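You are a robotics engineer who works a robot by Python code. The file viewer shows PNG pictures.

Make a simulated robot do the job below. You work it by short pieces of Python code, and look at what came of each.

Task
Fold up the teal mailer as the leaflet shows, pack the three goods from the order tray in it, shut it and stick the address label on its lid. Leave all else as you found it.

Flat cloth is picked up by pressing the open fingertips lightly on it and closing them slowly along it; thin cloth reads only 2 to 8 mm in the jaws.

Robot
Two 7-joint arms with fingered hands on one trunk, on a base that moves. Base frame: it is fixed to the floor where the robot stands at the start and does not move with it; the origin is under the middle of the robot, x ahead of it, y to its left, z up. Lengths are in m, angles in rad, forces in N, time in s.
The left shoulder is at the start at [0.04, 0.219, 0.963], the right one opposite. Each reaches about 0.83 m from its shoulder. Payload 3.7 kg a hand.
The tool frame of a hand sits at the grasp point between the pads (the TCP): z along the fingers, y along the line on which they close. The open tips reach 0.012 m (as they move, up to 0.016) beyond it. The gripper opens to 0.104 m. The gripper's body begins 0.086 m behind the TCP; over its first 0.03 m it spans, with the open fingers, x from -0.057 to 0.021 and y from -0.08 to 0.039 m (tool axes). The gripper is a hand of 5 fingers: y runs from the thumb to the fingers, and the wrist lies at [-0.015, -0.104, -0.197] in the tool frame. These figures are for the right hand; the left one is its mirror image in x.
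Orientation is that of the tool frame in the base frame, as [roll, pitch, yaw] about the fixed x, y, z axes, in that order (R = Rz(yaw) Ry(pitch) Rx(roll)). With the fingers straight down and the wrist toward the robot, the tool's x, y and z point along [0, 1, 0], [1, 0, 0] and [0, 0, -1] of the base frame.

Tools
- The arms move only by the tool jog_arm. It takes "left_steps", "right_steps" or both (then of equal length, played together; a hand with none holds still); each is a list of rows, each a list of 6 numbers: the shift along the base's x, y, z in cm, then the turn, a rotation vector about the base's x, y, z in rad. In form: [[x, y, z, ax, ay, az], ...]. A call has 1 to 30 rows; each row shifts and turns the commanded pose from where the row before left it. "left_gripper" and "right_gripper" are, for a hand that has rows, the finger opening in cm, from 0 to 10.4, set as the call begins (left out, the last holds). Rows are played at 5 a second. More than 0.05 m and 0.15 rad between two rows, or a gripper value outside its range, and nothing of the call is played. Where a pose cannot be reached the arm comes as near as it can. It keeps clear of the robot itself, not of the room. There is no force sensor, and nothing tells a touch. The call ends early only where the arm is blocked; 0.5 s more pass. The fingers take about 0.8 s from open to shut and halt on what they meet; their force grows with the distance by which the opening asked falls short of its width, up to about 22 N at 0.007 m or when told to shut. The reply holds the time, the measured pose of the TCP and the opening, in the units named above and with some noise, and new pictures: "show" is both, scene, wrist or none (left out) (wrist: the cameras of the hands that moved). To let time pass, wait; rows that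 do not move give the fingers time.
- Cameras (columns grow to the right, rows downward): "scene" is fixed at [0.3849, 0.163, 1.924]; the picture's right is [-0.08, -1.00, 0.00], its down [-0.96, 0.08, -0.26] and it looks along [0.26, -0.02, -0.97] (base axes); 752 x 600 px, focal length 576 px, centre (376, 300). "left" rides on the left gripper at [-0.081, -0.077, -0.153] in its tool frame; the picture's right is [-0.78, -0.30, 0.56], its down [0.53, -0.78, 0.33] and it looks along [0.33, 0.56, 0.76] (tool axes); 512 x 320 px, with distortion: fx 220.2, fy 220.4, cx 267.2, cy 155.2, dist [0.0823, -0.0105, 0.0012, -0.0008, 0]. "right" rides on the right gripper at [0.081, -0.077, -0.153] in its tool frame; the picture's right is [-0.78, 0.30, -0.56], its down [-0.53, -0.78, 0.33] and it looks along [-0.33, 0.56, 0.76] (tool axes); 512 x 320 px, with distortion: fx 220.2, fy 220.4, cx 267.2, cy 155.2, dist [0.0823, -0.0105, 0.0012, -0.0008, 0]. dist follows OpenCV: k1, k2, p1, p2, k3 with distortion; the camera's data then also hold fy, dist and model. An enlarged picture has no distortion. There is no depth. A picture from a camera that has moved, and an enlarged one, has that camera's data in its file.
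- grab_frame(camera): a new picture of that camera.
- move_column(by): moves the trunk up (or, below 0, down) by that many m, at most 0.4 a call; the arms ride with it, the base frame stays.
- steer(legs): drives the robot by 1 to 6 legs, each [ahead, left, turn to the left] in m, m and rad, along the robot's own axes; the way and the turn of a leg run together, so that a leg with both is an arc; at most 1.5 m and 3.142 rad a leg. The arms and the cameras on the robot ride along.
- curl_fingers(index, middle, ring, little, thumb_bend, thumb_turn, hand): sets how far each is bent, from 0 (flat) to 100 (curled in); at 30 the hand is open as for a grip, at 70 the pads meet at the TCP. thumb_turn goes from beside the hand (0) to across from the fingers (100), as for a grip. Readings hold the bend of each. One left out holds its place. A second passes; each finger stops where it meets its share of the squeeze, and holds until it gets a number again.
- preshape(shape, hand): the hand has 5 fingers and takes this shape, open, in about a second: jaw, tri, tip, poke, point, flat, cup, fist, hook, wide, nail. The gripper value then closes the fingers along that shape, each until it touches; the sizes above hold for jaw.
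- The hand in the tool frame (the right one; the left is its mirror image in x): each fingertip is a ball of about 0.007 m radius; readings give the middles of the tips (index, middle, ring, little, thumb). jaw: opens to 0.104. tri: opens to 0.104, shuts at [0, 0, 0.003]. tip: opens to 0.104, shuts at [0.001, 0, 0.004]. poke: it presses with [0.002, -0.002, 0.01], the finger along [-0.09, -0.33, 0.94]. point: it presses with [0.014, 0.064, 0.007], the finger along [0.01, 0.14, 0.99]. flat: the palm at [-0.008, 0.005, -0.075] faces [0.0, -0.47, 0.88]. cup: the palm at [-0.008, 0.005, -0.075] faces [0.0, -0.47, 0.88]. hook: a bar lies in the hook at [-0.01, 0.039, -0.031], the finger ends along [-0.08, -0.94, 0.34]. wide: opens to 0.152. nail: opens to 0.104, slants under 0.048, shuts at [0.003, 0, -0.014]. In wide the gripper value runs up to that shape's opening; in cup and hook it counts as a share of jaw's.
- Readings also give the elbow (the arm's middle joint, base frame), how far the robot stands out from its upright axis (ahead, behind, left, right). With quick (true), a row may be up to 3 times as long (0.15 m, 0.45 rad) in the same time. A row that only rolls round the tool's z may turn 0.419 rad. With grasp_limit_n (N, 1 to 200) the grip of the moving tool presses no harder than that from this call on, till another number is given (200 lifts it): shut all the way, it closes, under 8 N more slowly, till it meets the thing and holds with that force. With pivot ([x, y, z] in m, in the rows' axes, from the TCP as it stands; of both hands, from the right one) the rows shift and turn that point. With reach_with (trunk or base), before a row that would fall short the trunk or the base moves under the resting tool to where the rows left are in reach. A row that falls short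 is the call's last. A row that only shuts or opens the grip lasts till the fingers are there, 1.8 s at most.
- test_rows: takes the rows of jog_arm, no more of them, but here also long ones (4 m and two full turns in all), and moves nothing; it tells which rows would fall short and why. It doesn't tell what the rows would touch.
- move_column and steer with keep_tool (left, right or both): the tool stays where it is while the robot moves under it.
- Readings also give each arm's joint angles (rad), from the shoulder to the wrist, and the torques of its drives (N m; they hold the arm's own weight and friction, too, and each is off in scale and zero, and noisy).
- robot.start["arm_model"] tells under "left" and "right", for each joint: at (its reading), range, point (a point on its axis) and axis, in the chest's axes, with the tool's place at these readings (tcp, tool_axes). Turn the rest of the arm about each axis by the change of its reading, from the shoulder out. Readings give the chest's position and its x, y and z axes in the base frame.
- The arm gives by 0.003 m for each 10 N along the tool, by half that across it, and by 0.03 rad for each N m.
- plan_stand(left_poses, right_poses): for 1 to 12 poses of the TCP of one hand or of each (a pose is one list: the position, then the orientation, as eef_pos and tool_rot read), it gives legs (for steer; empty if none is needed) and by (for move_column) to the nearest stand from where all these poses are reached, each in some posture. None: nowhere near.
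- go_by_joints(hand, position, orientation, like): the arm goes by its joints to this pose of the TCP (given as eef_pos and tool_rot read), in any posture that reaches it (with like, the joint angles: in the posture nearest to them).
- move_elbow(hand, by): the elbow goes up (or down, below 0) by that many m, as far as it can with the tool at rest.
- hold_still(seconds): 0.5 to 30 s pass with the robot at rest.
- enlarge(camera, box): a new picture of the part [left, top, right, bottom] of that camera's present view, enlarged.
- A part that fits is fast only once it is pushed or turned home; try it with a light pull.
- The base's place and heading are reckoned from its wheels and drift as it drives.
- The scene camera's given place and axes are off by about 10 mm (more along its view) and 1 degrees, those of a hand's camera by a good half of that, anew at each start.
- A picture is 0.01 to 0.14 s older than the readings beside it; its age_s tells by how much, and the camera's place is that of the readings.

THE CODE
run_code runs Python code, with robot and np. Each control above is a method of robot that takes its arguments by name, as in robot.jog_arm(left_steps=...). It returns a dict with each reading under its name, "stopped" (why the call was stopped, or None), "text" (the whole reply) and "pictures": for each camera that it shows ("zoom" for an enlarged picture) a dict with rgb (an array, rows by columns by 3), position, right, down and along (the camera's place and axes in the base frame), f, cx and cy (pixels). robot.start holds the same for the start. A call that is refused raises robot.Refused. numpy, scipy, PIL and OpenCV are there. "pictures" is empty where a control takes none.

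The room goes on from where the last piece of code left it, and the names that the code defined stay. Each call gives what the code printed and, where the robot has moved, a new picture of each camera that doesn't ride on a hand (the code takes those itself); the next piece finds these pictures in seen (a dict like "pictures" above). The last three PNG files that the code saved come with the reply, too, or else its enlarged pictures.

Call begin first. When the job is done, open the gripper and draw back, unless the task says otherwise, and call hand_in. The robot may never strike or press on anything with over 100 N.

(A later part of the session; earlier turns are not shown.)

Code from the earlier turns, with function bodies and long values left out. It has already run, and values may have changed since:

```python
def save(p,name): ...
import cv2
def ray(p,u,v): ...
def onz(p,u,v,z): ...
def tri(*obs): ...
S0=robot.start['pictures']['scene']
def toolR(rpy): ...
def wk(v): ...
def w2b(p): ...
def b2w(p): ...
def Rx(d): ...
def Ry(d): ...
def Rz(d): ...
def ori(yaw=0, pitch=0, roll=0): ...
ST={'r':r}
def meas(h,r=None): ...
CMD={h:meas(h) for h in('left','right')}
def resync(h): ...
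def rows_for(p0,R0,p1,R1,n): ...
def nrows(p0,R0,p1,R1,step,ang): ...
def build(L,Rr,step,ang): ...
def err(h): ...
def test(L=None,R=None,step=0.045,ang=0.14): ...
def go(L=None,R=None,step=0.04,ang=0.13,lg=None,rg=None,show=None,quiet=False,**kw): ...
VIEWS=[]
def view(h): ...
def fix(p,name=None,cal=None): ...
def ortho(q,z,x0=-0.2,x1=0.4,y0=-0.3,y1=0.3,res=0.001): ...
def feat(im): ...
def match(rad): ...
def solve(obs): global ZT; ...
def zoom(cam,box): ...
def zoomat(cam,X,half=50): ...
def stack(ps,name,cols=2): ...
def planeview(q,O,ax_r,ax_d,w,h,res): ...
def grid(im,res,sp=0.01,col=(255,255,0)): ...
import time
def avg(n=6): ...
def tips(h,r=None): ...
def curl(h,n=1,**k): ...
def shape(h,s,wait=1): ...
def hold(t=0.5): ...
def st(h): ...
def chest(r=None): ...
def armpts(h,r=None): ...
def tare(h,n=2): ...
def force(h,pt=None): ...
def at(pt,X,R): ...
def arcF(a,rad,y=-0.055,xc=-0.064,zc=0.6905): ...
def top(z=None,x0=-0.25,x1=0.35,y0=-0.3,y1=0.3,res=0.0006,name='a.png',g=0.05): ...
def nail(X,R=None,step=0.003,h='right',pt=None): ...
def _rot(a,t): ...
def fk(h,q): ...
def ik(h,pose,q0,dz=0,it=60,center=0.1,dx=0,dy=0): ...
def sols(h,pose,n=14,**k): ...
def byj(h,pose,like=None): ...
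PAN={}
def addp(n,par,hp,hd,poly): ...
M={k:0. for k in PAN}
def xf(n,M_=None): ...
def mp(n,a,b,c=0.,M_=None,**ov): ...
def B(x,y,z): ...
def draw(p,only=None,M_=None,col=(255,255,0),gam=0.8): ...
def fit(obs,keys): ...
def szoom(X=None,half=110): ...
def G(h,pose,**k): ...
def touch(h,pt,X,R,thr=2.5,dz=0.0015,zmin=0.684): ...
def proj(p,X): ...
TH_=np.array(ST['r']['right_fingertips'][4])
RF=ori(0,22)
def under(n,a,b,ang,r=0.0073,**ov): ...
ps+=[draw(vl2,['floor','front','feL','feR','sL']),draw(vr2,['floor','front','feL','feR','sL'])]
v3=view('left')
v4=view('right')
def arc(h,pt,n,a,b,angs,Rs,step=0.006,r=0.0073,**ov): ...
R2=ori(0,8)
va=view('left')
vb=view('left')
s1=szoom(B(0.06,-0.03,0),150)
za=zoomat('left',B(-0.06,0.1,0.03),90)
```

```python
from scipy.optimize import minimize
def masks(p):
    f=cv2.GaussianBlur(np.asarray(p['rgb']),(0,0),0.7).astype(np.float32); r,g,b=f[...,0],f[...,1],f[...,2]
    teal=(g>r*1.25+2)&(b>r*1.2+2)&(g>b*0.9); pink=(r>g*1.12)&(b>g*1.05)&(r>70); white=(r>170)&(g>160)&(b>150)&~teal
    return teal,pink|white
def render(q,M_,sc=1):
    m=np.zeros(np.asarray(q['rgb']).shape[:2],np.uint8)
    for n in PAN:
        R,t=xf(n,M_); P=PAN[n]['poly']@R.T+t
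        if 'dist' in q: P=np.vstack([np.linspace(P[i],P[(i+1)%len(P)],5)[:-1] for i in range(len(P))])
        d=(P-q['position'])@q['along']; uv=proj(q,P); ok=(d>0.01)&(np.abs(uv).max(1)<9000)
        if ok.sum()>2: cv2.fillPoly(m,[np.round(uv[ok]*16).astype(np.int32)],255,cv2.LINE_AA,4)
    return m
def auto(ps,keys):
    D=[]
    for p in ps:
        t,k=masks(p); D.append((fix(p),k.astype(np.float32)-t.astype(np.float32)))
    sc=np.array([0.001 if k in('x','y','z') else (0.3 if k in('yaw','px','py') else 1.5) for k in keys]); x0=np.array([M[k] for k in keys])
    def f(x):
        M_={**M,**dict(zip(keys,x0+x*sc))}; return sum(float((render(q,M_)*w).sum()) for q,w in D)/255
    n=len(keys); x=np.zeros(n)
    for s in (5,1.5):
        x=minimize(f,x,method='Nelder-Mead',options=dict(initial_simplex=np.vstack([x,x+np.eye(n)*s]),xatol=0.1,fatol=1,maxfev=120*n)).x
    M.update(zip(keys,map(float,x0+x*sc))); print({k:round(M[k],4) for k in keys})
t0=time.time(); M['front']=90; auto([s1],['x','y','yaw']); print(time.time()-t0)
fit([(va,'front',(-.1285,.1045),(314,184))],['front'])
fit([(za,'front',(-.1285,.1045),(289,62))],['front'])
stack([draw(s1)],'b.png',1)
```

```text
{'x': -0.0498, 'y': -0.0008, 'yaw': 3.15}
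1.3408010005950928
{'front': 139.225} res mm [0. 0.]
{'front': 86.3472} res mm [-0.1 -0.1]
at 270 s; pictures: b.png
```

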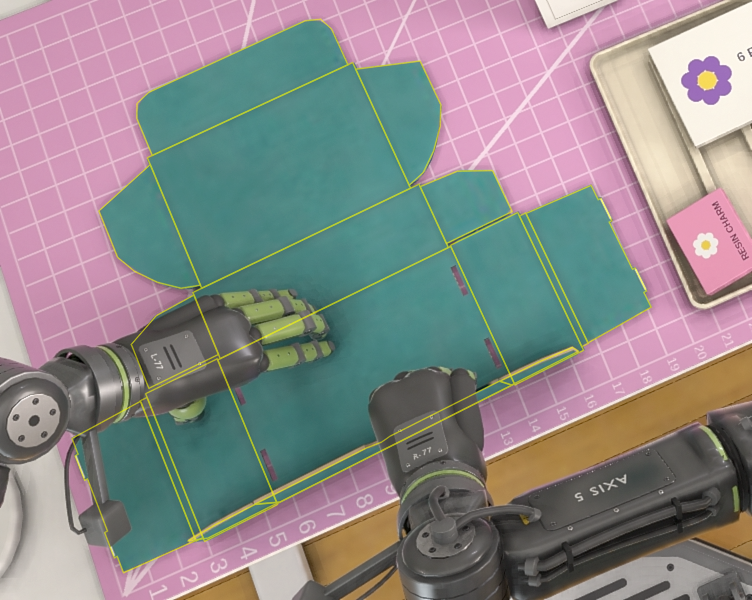

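```python
R2=ori(3,8)
go(R=[at(TH_,B(-0.095,-0.047,0.06),R2),at(TH_,under('front',-0.119,-0.047,75),R2)],step=0.01,quiet=True)
arc('right',TH_,'front',-0.119,-0.047,[90,105,120,132,142,147],R2)
M['front']=143; za=zoomat('left',mp('front',-.1285,.1045),70); stack([draw(za,['floor','front','feL']),draw(view('left'),['floor','front','feL'])],'a.png')
```

```text
front 147 [-0.0767 -0.0469  0.7345] F [-11.6  -4.   10.7]
at 279 s; pictures: scene, a.png
```

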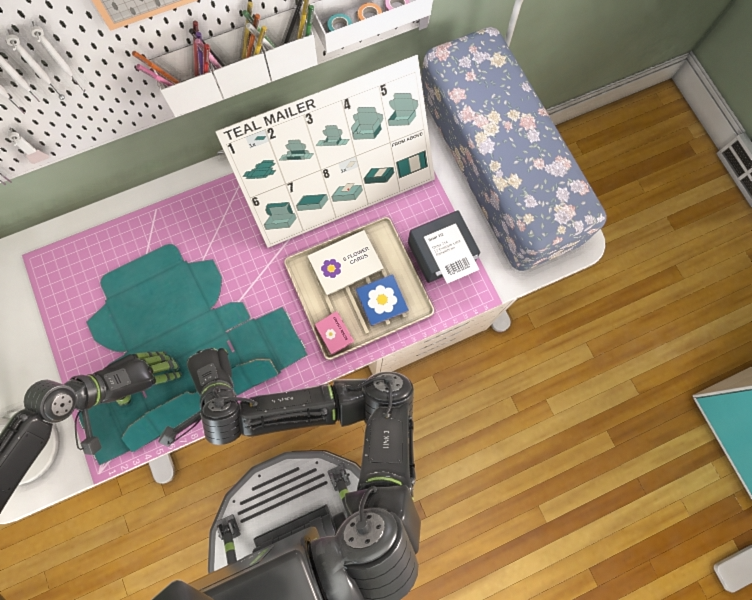

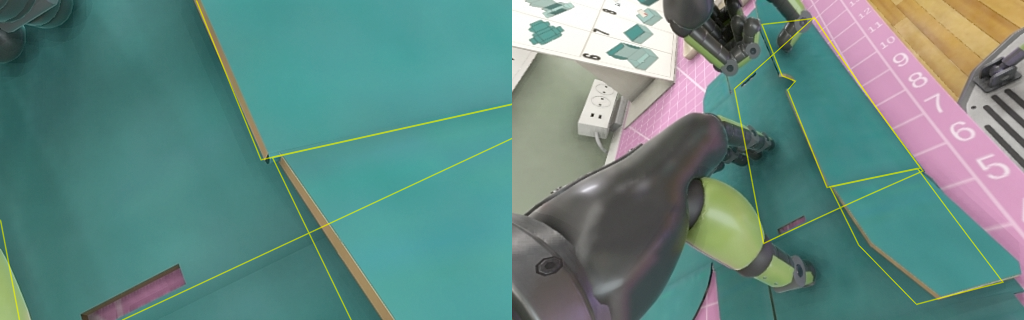

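```python
arc('right',TH_,'front',-0.119,-0.047,[135,120,105],R2,step=0.01)
go(R=[at(TH_,B(-0.076,-0.047,0.058),R2),at(TH_,B(-0.085,-0.047,0.075),R2),at(TH_,B(-0.085,-0.12,0.11),R2)],step=0.012,quiet=True)
s1=szoom(B(0.06,-0.03,0),150); M['front']=89; auto([s1],['x','y','yaw']); stack([draw(s1)],'b.png',1)
za=zoomat('left',mp('front',-.1285,.1045),90); stack([draw(za,['floor','front','feL']),draw(view('left'),['floor','front','feL'])],'a.png')
```

```text
front 105 [-0.1064 -0.0501  0.7472] F [-1.6 -0.7  0.7]
{'x': -0.0461, 'y': -0.0002, 'yaw': 4.6082}
at 289 s; pictures: scene, b.png, a.png
```

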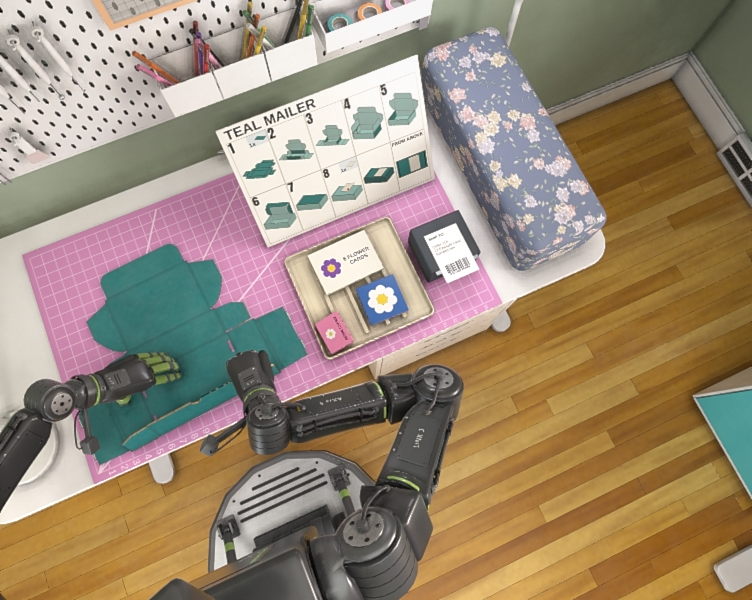

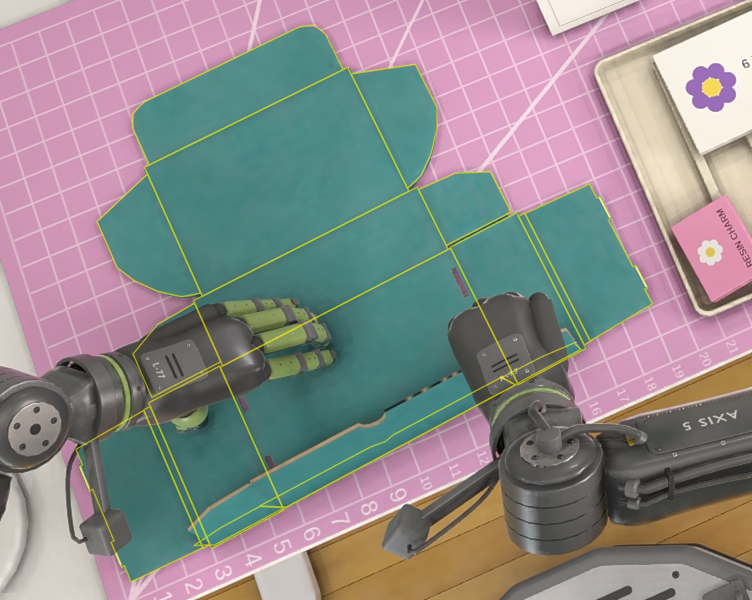

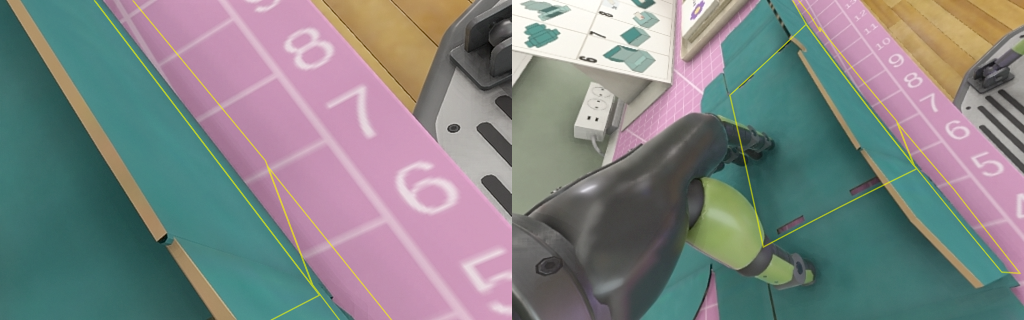

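```python
fit([(za,'front',(-.1285,.1045),(161,238))],['front'])
print('tray FL',tri((fix(S0,'scene'),327.5,359),(fix(VIEWS[1]),191,287)))
print('tray BL',tri((fix(S0,'scene'),285.5,259),(fix(VIEWS[1]),250,158)))
print('cards BL',tri((fix(S0,'scene'),308.5,255),(fix(VIEWS[1]),270,174)))
print('charm BL',tri((fix(S0,'scene'),315.5,322.5),(fix(VIEWS[1]),220,236)))
print('leaf BL',tri((fix(S0,'scene'),267,247),(fix(VIEWS[1]),248,135)),'TL',tri((fix(S0,'scene'),217,131),(fix(VIEWS[1]),361,5)))
print('lamp',tri((fix(S0,'scene'),3,409),(fix(VIEWS[6]),192,113)), onz(fix(VIEWS[0]),214,287,0.71))
go(L=[(B(0.035,0.085,0.03),None),(B(0.02,0.085,0.11),None)],R=([-0.05,-0.26,0.86],ori(50,10)),step=0.025)
shape('right','flat',3)
go(R=([0.0,-0.22,0.85],ori(85,12)))
stack([view('left'),view('right')],'a.png')
```

```text
{'front': 107.8206} res mm [-0.9 -1. ]
tray FL (array([-0.1151, -0.2777,  0.7054]), [0.0012738053424145531, 0.0012738053424145408])
tray BL (array([ 0.1294, -0.2808,  0.6989]), [0.0016757636057555393, 0.0016757636057555152])
cards BL (array([ 0.1115, -0.3297,  0.7177]), [0.0004505994308975191, 0.0004505994308975378])
charm BL (array([-0.037 , -0.2844,  0.7151]), [0.0022129251107982383, 0.0022129251107982865])
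leaf BL (array([ 0.1713, -0.2533,  0.7042]), [0.0009874886456666119, 0.0009874886456667279]) TL (array([ 0.3192, -0.2556,  0.9601]), [3.8025462027063834e-05, 3.802546202711183e-05])
lamp (array([0.0214, 0.2342, 0.8646]), [0.05163699205263456, 0.05163699205263452]) [-0.0371  0.3967  0.71  ]
left [-0.0347  0.0867  0.8029] err [-1.7  0.5 -0.3] [0.  0.  0.2] open 0.0986
right [-0.0487 -0.2594  0.8595] err [ 1.3  0.6 -0.5] [ 0.2  0.2 -0.2] open 0.0197
right flat [1.0, 0.0, 0.0, 0.0, 32.0, 0.0] [[0.012, 0.0954, -0.024], [-0.011, 0.1059, -0.0189], [-0.0325, 0.098, -0.0241], [-0.0545, 0.0759, -0.0357], [0.0402, 0.057, -0.0469]]
right [ 0.0001 -0.2186  0.8505] err [0.1 1.4 0.5] [0.1 0.2 0.3] open 0.0961
at 300 s; pictures: scene, a.png
```

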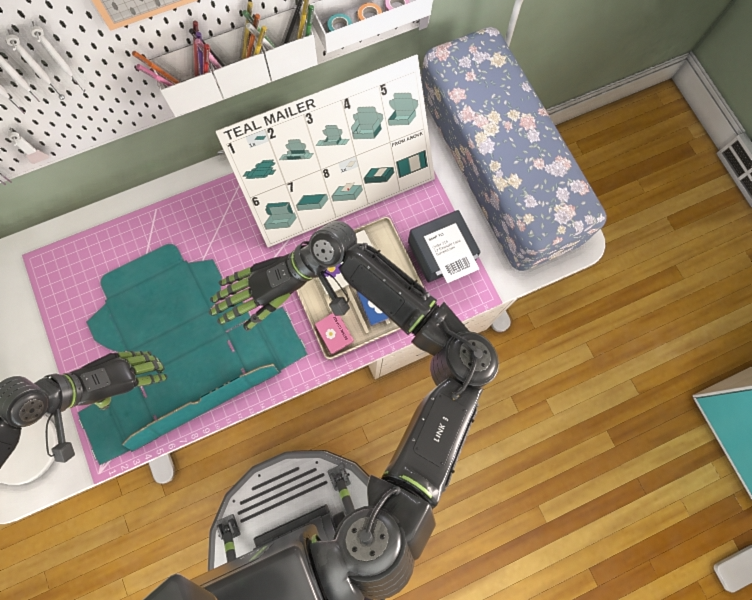

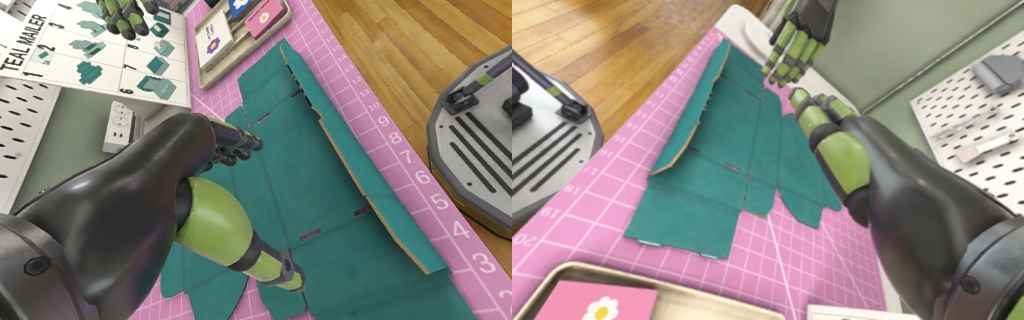

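```python
for b,t in ((100,0),(100,50),(100,100),(60,0),(30,0),(0,0)):
    robot.curl_fingers(hand='right',thumb_bend=b,thumb_turn=t); r=hold(4); print(b,t,r['right_bend'],r['right_fingertips'][4],r['right_fingertips'][0])
    if (b,t)==(100,0): ps=[view('right')]
    else: ps.append(view('right'))
stack(ps,'a.png')
```

```text
100 0 [1.0, 0.0, 0.0, 0.0, 99.0, 0.0] [0.0459, 0.0451, -0.0524] [0.0105, 0.0951, -0.0238]
100 50 [1.0, 0.0, 0.0, 0.0, 100.0, 5.0] [0.0434, 0.0417, -0.045] [0.0105, 0.0951, -0.0238]
100 100 [1.0, 0.0, 0.0, 0.0, 100.0, 5.0] [0.0434, 0.0417, -0.045] [0.0105, 0.0951, -0.0238]
60 0 [1.0, 0.0, 0.0, 0.0, 40.0, 8.0] [0.0973, 0.0061, -0.0721] [0.0105, 0.0951, -0.0238]
30 0 [1.0, 0.0, 0.0, 0.0, 29.0, 1.0] [0.1082, -0.028, -0.0798] [0.0105, 0.0951, -0.0238]
0 0 [1.0, 0.0, 0.0, 0.0, 7.0, 0.0] [0.1076, -0.0442, -0.0881] [0.0105, 0.0951, -0.0238]
at 329 s; pictures: scene, a.png
```

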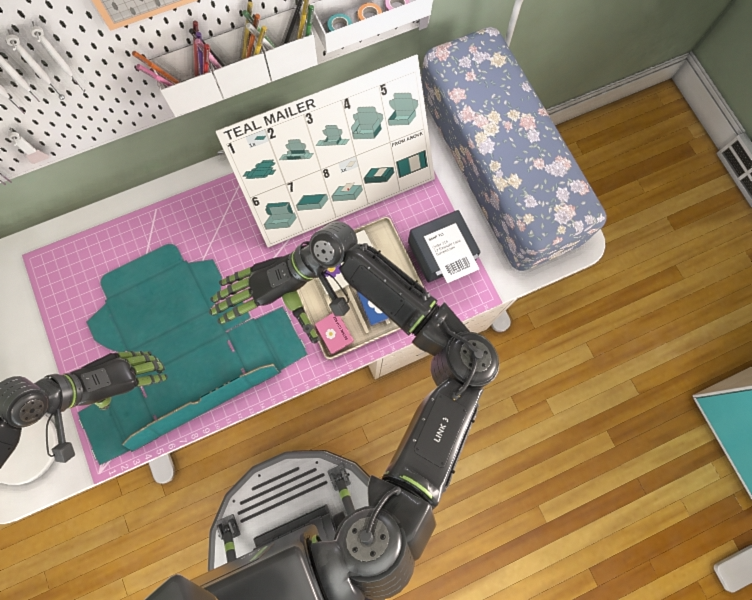

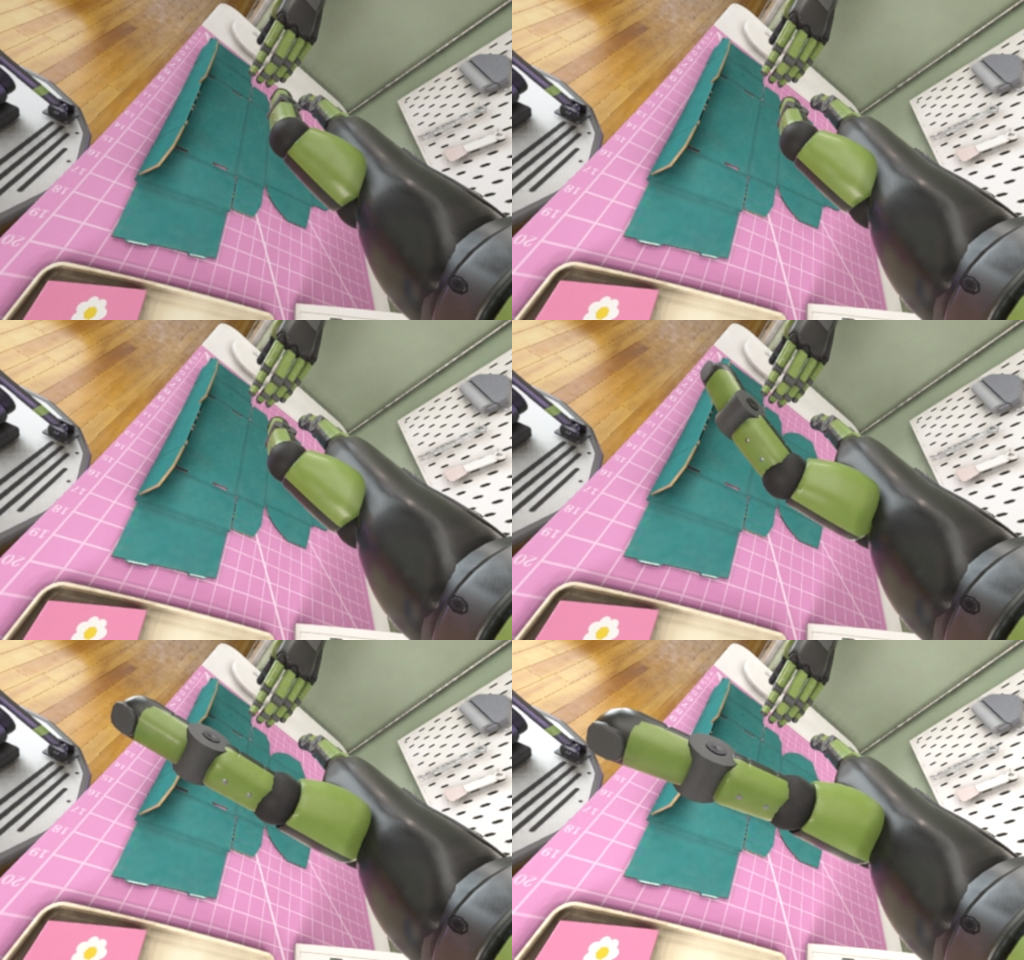

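```python
curl('right',little=12); 
RLp=ori(M['yaw']-0,0)
go(R=([0.05,-0.25,0.84],ori(88,12)),quiet=True)
wp=[(B(-0.03,0.03,0.13),ori(-40)),(B(-0.062,-0.035,0.11),RLp),(B(-0.062,-0.035,0.036),RLp)]
test(L=wp)
go(L=wp[:2],lg=7.0); go(L=wp[2],step=0.015)
stack([draw(view('left'),['floor','front']),draw(view('right'),['floor','front'])],'a.png'); print(ST['r']['left_joint angles'])
```

```text
right [1.0, 0.0, 0.0, 12.0, 6.0, 0.0] [[0.0105, 0.0951, -0.0238], [-0.011, 0.1059, -0.0189], [-0.0325, 0.098, -0.0241], [-0.0519, 0.0683, -0.0277], [0.1076, -0.0442, -0.0881]]
every row is in reach
left [-0.105  -0.0397  0.8035] err [0.  0.4 0.3] [ 0.1 -0.1  0.1] open 0.0701
left [-0.1059 -0.0381  0.7295] err [-0.8  1.9  0.3] [ 0.2 -0.  -0.1] open 0.0701
[0.944, 0.248, -1.58, 1.953, 0.302, -1.751, 1.689]
at 337 s; pictures: scene, a.png
```

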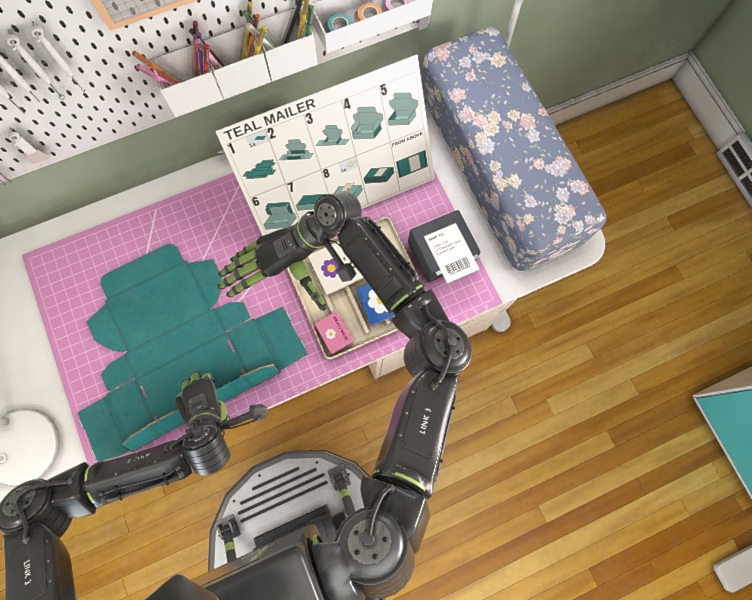

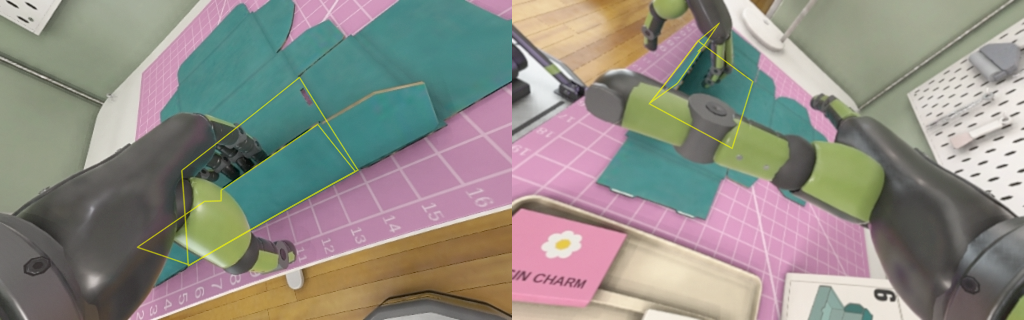

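```python
go(L=(None,None),lg=0,grasp_limit_n=18); hold(1); print(ST['r']['left_opening'],ST['r']['left_fingertips'])
ps=[view('left')]
go(L=([-0.122,-0.03,0.733],ori(0,0)),step=0.006,ang=0.03)
ps.append(view('left'))
go(L=([-0.118,-0.03,0.825],ori(0,-14,-8)),step=0.012,ang=0.05)
ps+=[view('left'),view('right')]; stack(ps,'a.png')
```

```text
left [-0.106  -0.0381  0.7294] err [-0.9  2.   0.2] [ 0.2  0.1 -0.1] open 0.0
0.0 [[-0.0064, 0.0025, 0.0044], [0.0104, 0.0023, 0.0038], [0.0272, 0.0038, 0.0007], [0.0416, 0.0053, -0.0131], [-0.0007, -0.0101, 0.004]]
left [-0.1221 -0.0288  0.7329] err [-0.1  1.2 -0.1] [-0.1 -0.1  0.2] open 0.0
left [-0.1184 -0.0295  0.8268] err [-0.4  0.5  1.8] [ 0.1 -0.1  0.2] open 0.0
at 344 s; pictures: scene, a.png
```

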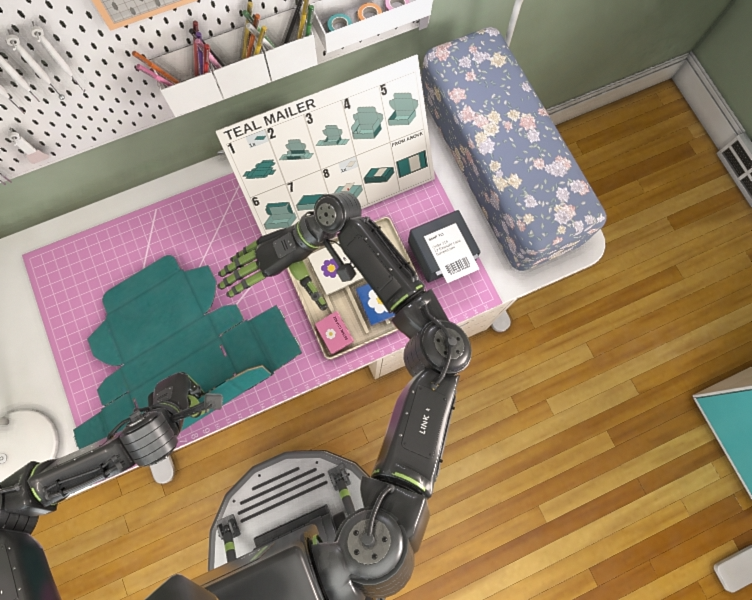

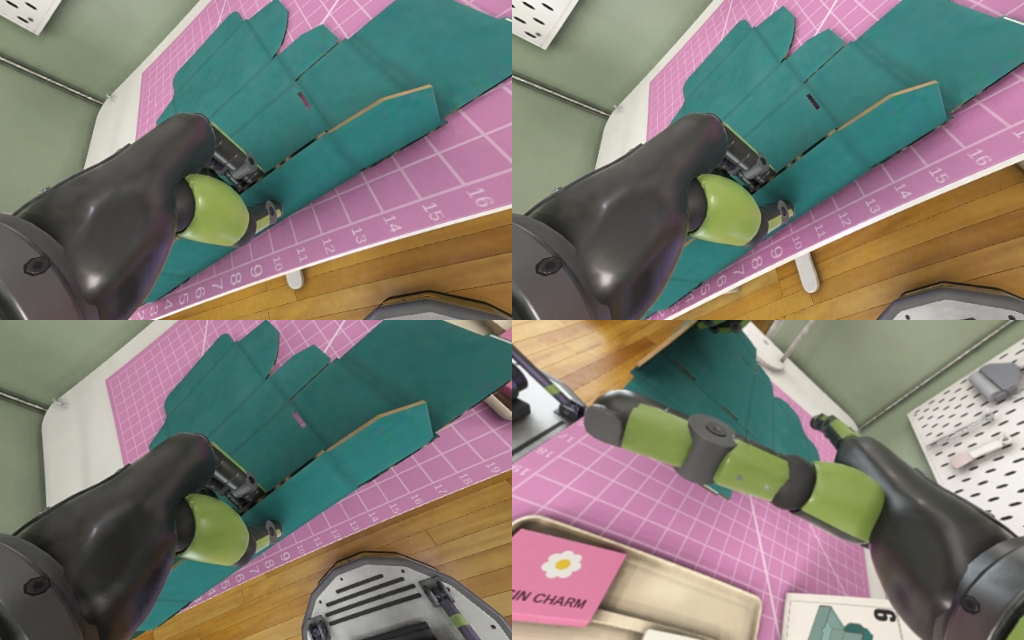

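```python
s1=szoom([0.05,0,0.72],150); vl=view('left'); vr=view('right')
M.update(x=-0.06,y=0.005,yaw=0,z=0.078,py=13,px=-7,back=2,lid=1,front=100)
auto([s1,vl,vr],['x','y','yaw','z','py','px']); auto([s1,vl,vr],['x','y','z','py','px','back','lid','sR'])
stack([draw(s1)],'b.png',1); stack([draw(vl),draw(vr)],'a.png')
for n,a,b in (('wR',0.188,-0.1505),('wR',0.234,-0.1505),('lid',0.18,-0.09),('tuck',0.316,0.074),('tuck',0.316,-0.074),('iR',0.06,-0.2375),('beR',0.112,-0.1665)): print(n,mp(n,a,b))
```

```text
{'x': -0.0744, 'y': 0.0038, 'yaw': 5.0839, 'z': 0.0829, 'py': 15.3616, 'px': -7.1311}
{'x': -0.0744, 'y': 0.0043, 'z': 0.0824, 'py': 14.8509, 'px': -7.2414, 'back': 1.9854, 'lid': -0.0186, 'sR': -0.0051}
wR [ 0.1256 -0.1273  0.7498]
wR [ 0.1702 -0.1231  0.7396]
lid [ 0.1106 -0.0684  0.7442]
tuck [0.2228 0.1055 0.6939]
tuck [ 0.2406 -0.0403  0.7119]
iR [ 0.0118 -0.2246  0.7892]
beR [ 0.0537 -0.15    0.7687]
at 344 s; pictures: b.png, a.png
```

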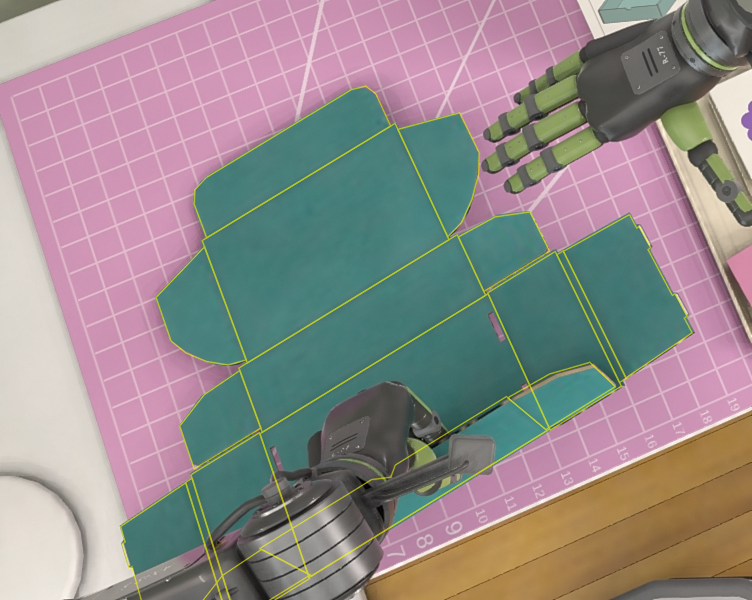

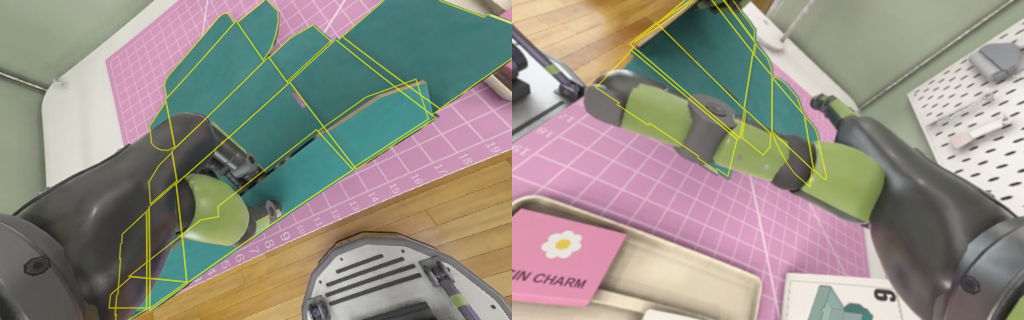

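```python
IX=np.array(ST['r']['right_fingertips'][0])
go(L=([-0.132,-0.03,0.825],ori(-2,-14,-8)),step=0.006,quiet=True)
wp=[at(IX,[0.075,-0.17,0.80],ori(78,12)),at(IX,[0.08,-0.17,0.712],ori(78,12)),at(IX,[0.09,-0.11,0.709],ori(80,12)),at(IX,[0.10,-0.072,0.708],ori(86,12))]
test(R=wp)
go(R=wp[:2],step=0.02); ps=[view('left'),view('right')]; tare('right')
go(R=wp[2:],step=0.012); print(force('right',IX),tips('right')); ps+=[view('left'),view('right')]; stack(ps,'a.png')
```

```text
right hand would fall short: row 7 (row 7: the arm is stretched; short by 0.02 m and 0.052 rad; the last pose is in reach with the trunk moved by -0.05 m; with reach_with the robot looks for a place from which the rows are in reach)
right [ 0.072  -0.2571  0.6681] err [-0.2  1.5  0.7] [ 0.2 -0.2  0.2] open 0.1674
STOP None ['right hand out of reach, approached as far as the arm can: row 9 (row 9: the arm is stretched; short by 0.007 m and 0.017 rad)']
right err [ -7.9 -12.8   0.6] [ 0.1  0.2 -2.4]
Traceback (most recent call last):
  File "code52", line 7, in <module>
    go(R=wp[2:],step=0.012); print(force('right',IX),tips('right')); ps+=[view('left'),view('right')]; stack(ps,'a.png')
    ~~^^^^^^^^^^^^^^^^^^^^^
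  File "code10", line 62, in go
    raise RuntimeError('stopped')
RuntimeError: stopped
at 351 s; pictures: scene
```

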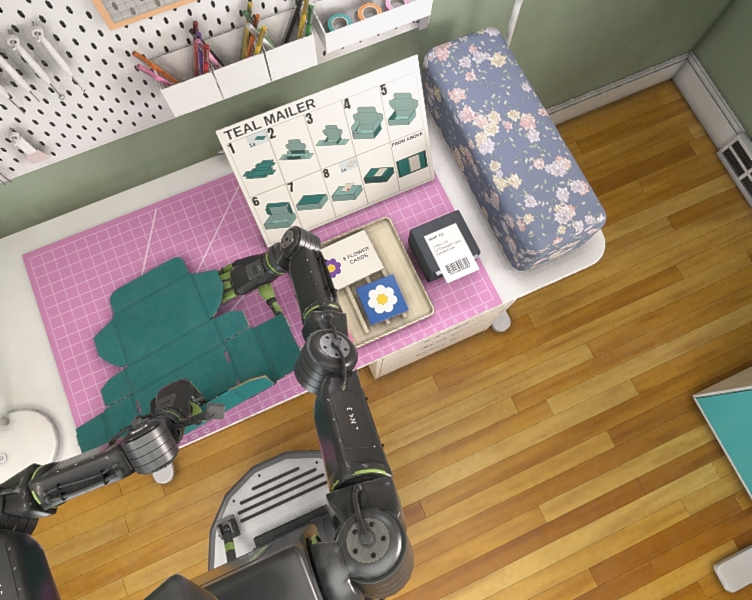

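```python
def column(by):
    r=robot.move_column(by=by,keep_tool='both'); ST['r']=r; print(r['stopped'],r['chest position'],[np.round(err(h)[0],1) for h in CMD],r['left_joint angles'],r['right_joint angles'])
def ok(L=None,R=None):
    t=test(L,R)
    if 'every row is in reach' not in t['text']: raise RuntimeError('not in reach')
column(-0.07)
ok(R=wp[3]); go(R=wp[3],step=0.008); print(tips('right'))
stack([view('left'),view('right'),szoom([0.1,-0.2,0.72],80)],'a.png')
```

```text
None [0.144, 0.3557, 1.0963] [array([1.1, 1.6, 0.3]), array([-0.3, -1.1, -0.3])] [1.054, 0.354, -1.279, 2.147, 0.778, -1.789, 1.58] [1.119, 0.147, -1.065, 0.03, 2.016, -1.314, -1.923]
right hand would fall short: row 1 (row 1: the arm is stretched; short by 0.013 m and 0.035 rad; the last pose is in reach with the trunk moved by -0.05 m; with reach_with the robot looks for a place from which the rows are in reach)
Traceback (most recent call last):
  File "code53", line 8, in <module>
    ok(R=wp[3]); go(R=wp[3],step=0.008); print(tips('right'))
    ~~^^^^^^^^^
  File "code53", line 6, in ok
    if 'every row is in reach' not in t['text']: raise RuntimeError('not in reach')
                                                 ^^^^^^^^^^^^^^^^^^^^^^^^^^^^^^^^^^
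RuntimeError: not in reach
at 352 s; pictures: scene
```

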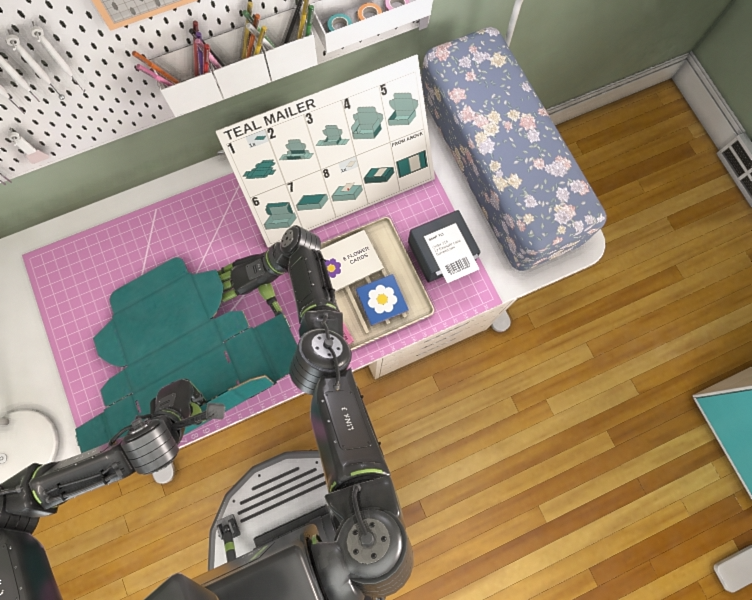

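```python
print(ST['r']['text'][-600:])
go(R=at(IX,[0.08,-0.12,0.712],ori(78,12)),step=0.008)
column(-0.07); print([l for l in ST['r']['text'].split('\n') if len(l)>90 and 'fingertips' not in l])
test(R=wp[3])
```

```text
0.1059, -0.0189], [-0.0325, 0.098, -0.0241], [-0.0521, 0.0681, -0.0288], [0.107, -0.0453, -0.0887]]
right_joint angles: [1.119, 0.147, -1.065, 0.03, 2.016, -1.314, -1.923]
right_joint torques: [16.91, 0.37, 1.51, 2.48, 0.84, -0.28, 0.1]
right_elbow: [0.5315, 0.2326, 0.9662]
right hand out of reach, approached as far as the arm can: row 1
trunk travel left (down, up): [-0.334, 0.138]
robot x, y, heading: [0.1371, 0.3543, 0.335]
stands out: [0.653, 0.381, 0.376, 0.361]
chest position: [0.144, 0.3557, 1.0963]
chest axes: [[0.945, 0.3269, -0.0025], [-0.3269, 0.945, 0.0004], [0.0025, 0.0004, 1.0]]
right [ 0.0716 -0.2097  0.6672] err [-0.6 -1.  -0.2] [-0.1  0.2 -0.2] open 0.1675
None [0.1424, 0.3556, 1.0288] [array([ 0.7, -0.7,  0.2]), array([ 0.7, -1.7,  1.3])] [1.18, 0.307, -1.159, 2.164, 0.956, -1.916, 1.606] [0.972, 0.641, -1.035, 1.009, 1.93, -1.131, -1.347]
[]
every row is in reach
at 355 s; pictures: scene
```

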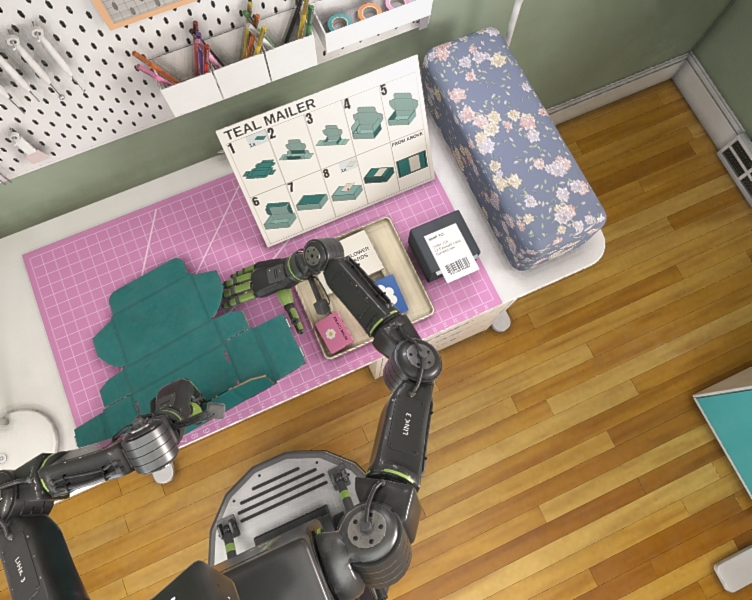

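```python
s1=szoom([0.0,-0.03,0.72],150); vl=view('left'); vr=view('right')
M.update(x=-0.085,yaw=3)
auto([s1,vl,vr],['x','y','yaw','z','py','px']); auto([s1,vl,vr],['x','y','z','py','px','yaw'])
stack([draw(s1)],'b.png',1); stack([draw(vl),draw(vr),vl,vr],'a.png')
for n,a,b in (('wR',0.188,-0.1505),('wR',0.234,-0.1505),('lid',0.18,-0.09),('tuck',0.316,0.074),('tuck',0.316,-0.074),('iR',0.06,-0.2375),('beR',0.112,-0.1665)): print(n,mp(n,a,b))
print(tips('right'),ST['r']['left_fingertips'])
```

```text
{'x': -0.0852, 'y': 0.0021, 'yaw': 2.9114, 'z': 0.0833, 'py': 15.1893, 'px': -6.621}
{'x': -0.0852, 'y': 0.0028, 'z': 0.0825, 'py': 15.0828, 'px': -6.8457, 'yaw': 2.7661}
wR [ 0.109  -0.137   0.7482]
wR [ 0.1537 -0.1346  0.7377]
lid [ 0.0964 -0.0775  0.743 ]
tuck [0.2157 0.0919 0.6932]
tuck [ 0.2274 -0.0547  0.7103]
iR [-0.0086 -0.2296  0.7874]
beR [ 0.0363 -0.1567  0.7673]
[[ 0.0812 -0.1217  0.7132]
 [ 0.1048 -0.1152  0.709 ]
 [ 0.124  -0.1284  0.7124]
 [ 0.1368 -0.162   0.7107]
 [-0.0446 -0.249   0.7466]] [[-0.0053, 0.003, 0.0043], [0.0111, 0.0029, 0.0029], [0.027, 0.0008, -0.0003], [0.0416, 0.0053, -0.0131], [-0.0003, -0.0101, 0.0033]]
at 355 s; pictures: b.png, a.png
```

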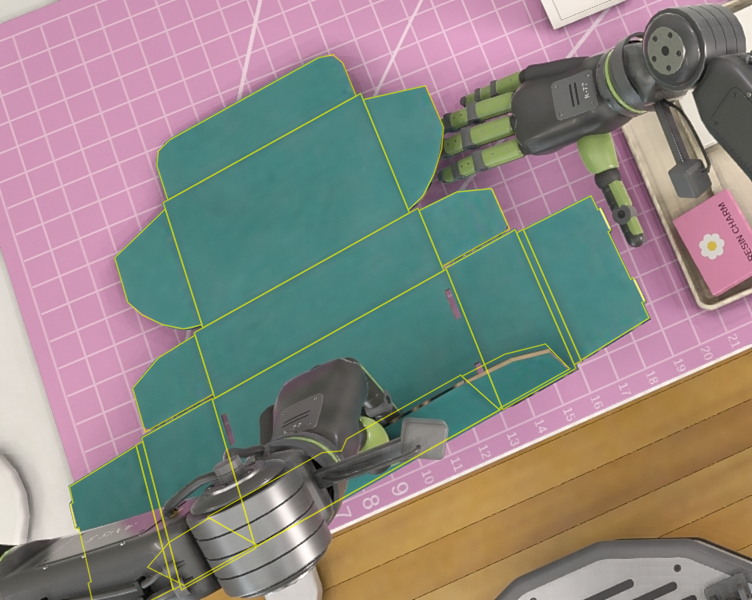

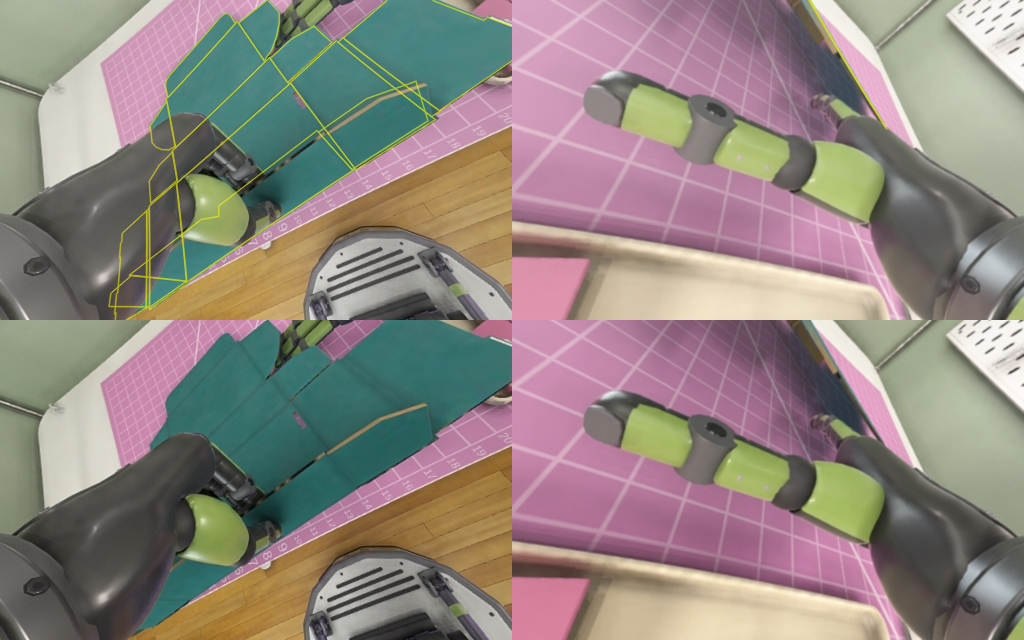

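```python
RS=ori(88,12)
w=[at(IX,[0.095,-0.09,0.709],ori(84,12)),at(IX,[0.105,-0.072,0.708],RS)]
ok(R=w); go(R=w,step=0.008); print(tips('right'))
w=[([-0.134,-0.03,0.77],ori(-3,-7,-3)),([-0.136,-0.03,0.745],ori(-3,-2,0))]
ok(L=w); go(L=w,step=0.01,ang=0.04)
s1=szoom([0.0,-0.03,0.72],150); vl=view('left'); vr=view('right')
M.update(x=-0.08,yaw=0,z=0.012,py=0,px=0,back=8)
auto([s1,vl],['x','y','yaw','z','py','px','back'])
stack([draw(s1)],'b.png',1); stack([vl,vr],'a.png')
```

```text
every row is in reach
right [ 0.1138 -0.1628  0.6633] err [ 1.1 -2.1 -0.1] [-0.1 -0.1  0.2] open 0.1675
[[ 0.1058 -0.0741  0.7078]
 [ 0.1279 -0.0635  0.7036]
 [ 0.1491 -0.073   0.7071]
 [ 0.1678 -0.1038  0.7056]
 [ 0.0048 -0.222   0.7407]]
every row is in reach
left [-0.1356 -0.0295  0.746 ] err [0.4 0.5 1. ] [-0.  -0.2  0.1] open 0.0
{'x': -0.0771, 'y': 0.0069, 'yaw': 3.4737, 'z': 0.0173, 'py': -1.7303, 'px': -3.8841, 'back': 7.8625}
at 360 s; pictures: scene, b.png, a.png
```

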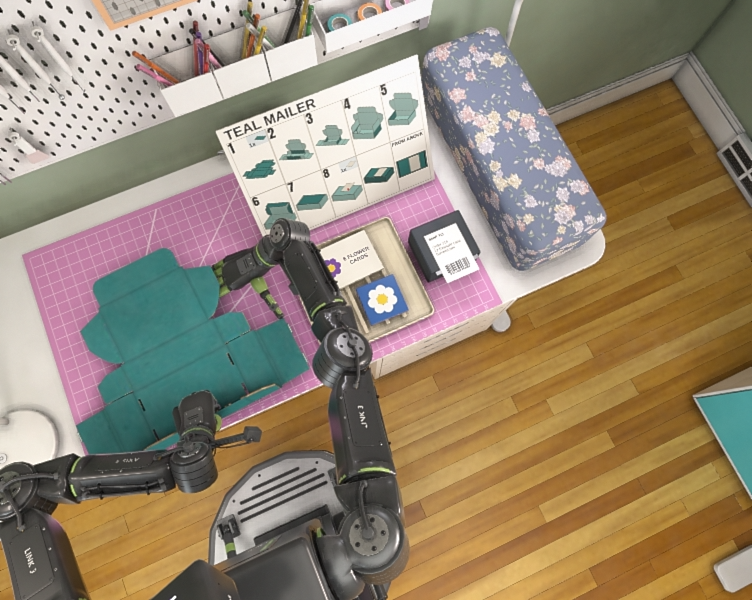

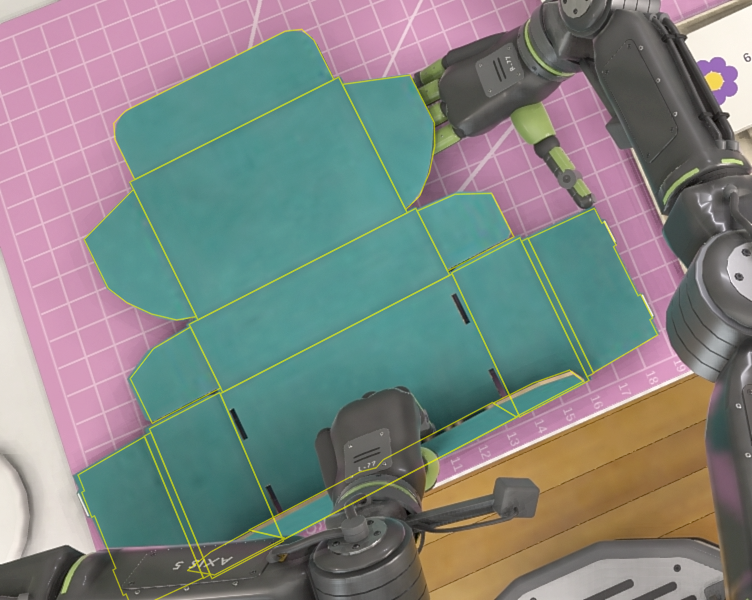

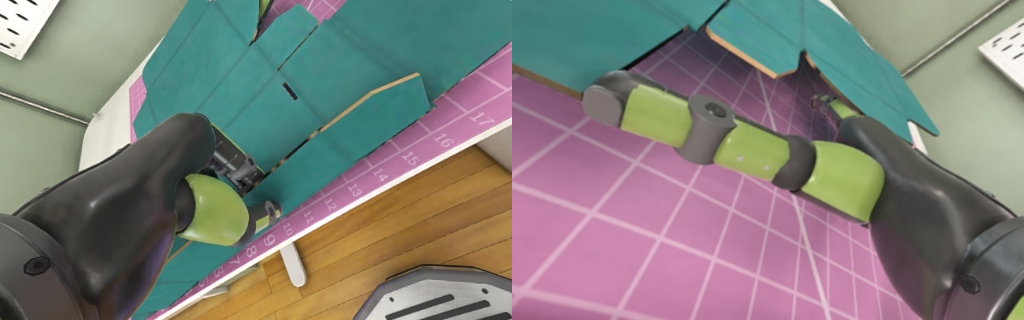

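```python
go(L=([-0.136,-0.03,0.733],ori(-2,0,0)),step=0.006,quiet=True)
go(L=(None,None),lg=10.4,grasp_limit_n=200,quiet=True); hold(0.5)
M.update(x=-0.077,y=0.004,z=0,py=0,px=0)
LM=np.array(ST['r']['left_fingertips'][1]); RH=ori(-5,12)
w=[at(LM,B(0.0,-0.045,0.05),RH),at(LM,B(0.0,-0.045,0.022),RH)]
ok(L=w); go(L=w,step=0.015); tare('left')
go(L=at(LM,B(0.0,-0.045,0.002),RH),step=0.005); print(force('left',LM))
go(L=at(LM,B(0.0,-0.045,-0.004),RH),step=0.005); print(force('left',LM),ST['r']['left_fingertips'])
s1=szoom([0.0,-0.03,0.72],150); vl=view('left'); vr=view('right')
M.update(back=15,wR=10)
auto([s1,vl],['x','y','yaw','back','lid','wR'])
stack([draw(s1)],'b.png',1); stack([vl,vr],'a.png')
```

```text
every row is in reach
left [-0.1331 -0.046   0.709 ] err [-0.3  0.9  2.1] [ 0.2 -0.1  0. ] open 0.1032
left [-0.1316 -0.0452  0.6919] err [1.1 1.8 5. ] [ 0.1 -1.3  0.1] open 0.1039
[-0.9996  1.0646  7.4261]
left [-0.1303 -0.0456  0.6896] err [2.4 1.3 8.7] [-0.1 -2.2  0.2] open 0.104
[-3.1422  1.944  16.3492] [[-0.0062, 0.0588, 0.0026], [0.0112, 0.0614, 0.0026], [0.0266, 0.0598, 0.0004], [0.0421, 0.0541, -0.0181], [-0.0005, -0.0589, 0.0018]]
{'x': -0.0747, 'y': 0.0075, 'yaw': 4.7315, 'back': 16.3014, 'lid': 3.9357, 'wR': 15.278}
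at 367 s; pictures: scene, b.png, a.png
```

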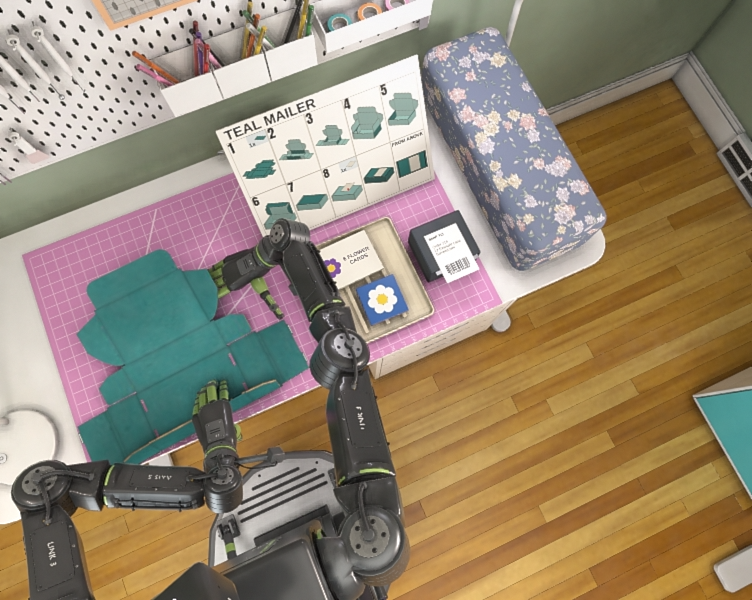

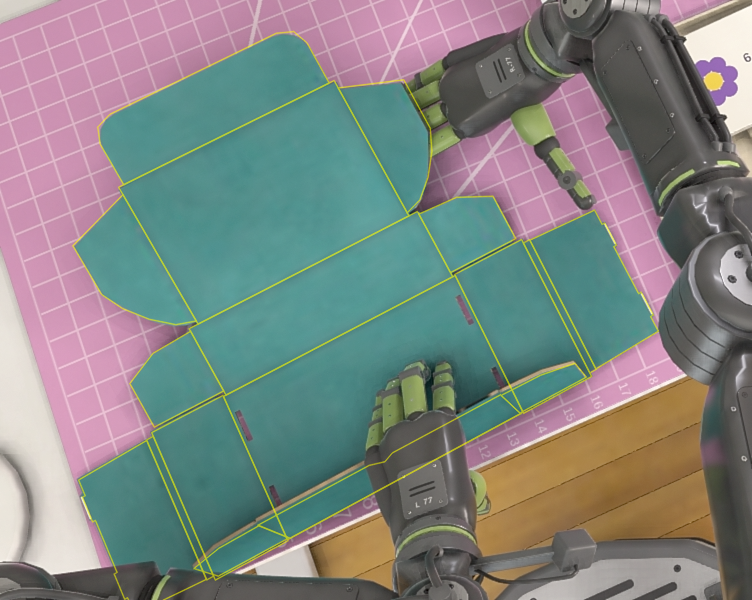

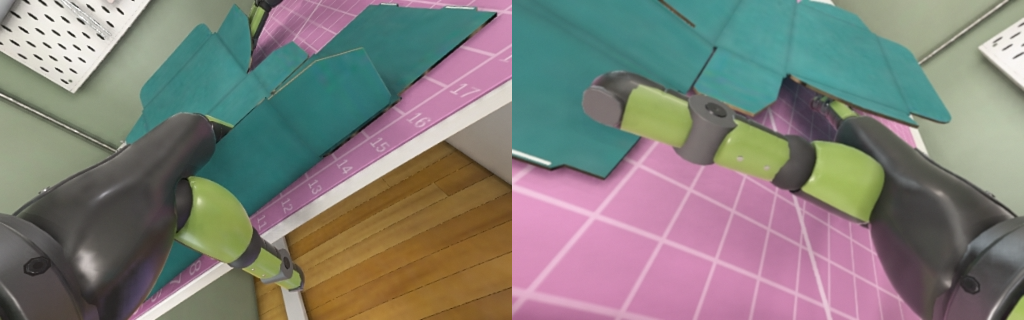

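```python
M.update(lid=0,wR=0)
def bw(a,x,pitch,yaw,y=-0.085): return at(IX,mp('back',x,y,-0.0081,back=a),ori(yaw,pitch))
w=[bw(16,0.17,13,88,-0.09),bw(22,0.165,14,89),bw(30,0.155,17,91),bw(42,0.147,20,94),bw(55,0.138,20,96),bw(70,0.125,18,98),bw(80,0.121,17,99),bw(90,0.12,16,99)]
ok(R=w); tare('right')
go(R=w[:4],step=0.007,ang=0.04); print(force('right',IX),ST['r']['right_fingertips'][0]); ps=[view('left'),view('right')]
go(R=w[4:],step=0.007,ang=0.04); print(force('right',IX),ST['r']['right_fingertips'][0]); vl=view('left'); vr=view('right')
s1=szoom([-0.03,-0.03,0.75],130); M.update(back=85,lid=5); auto([s1,vl,vr],['x','y','yaw','back','lid'])
stack([draw(s1)],'b.png',1); stack(ps+[draw(vl),draw(vr)],'a.png')
```

```text
every row is in reach
right [ 0.0812 -0.1476  0.6857] err [ 1.2 -1.   1.2] [ 0.1  0.2 -0.6] open 0.1692
[ 1.5435  1.4004 -0.6517] [0.0086, 0.0947, -0.0229]
right [ 0.0324 -0.155   0.6976] err [ 1.8 -1.7  1.6] [ 0.4  0.1 -0.5] open 0.1695
[ 0.6798  2.1792 -1.1792] [0.0077, 0.0958, -0.0236]
{'x': -0.0753, 'y': 0.0077, 'yaw': 4.4864, 'back': 82.9781, 'lid': 3.7717}
at 372 s; pictures: scene, b.png, a.png
```

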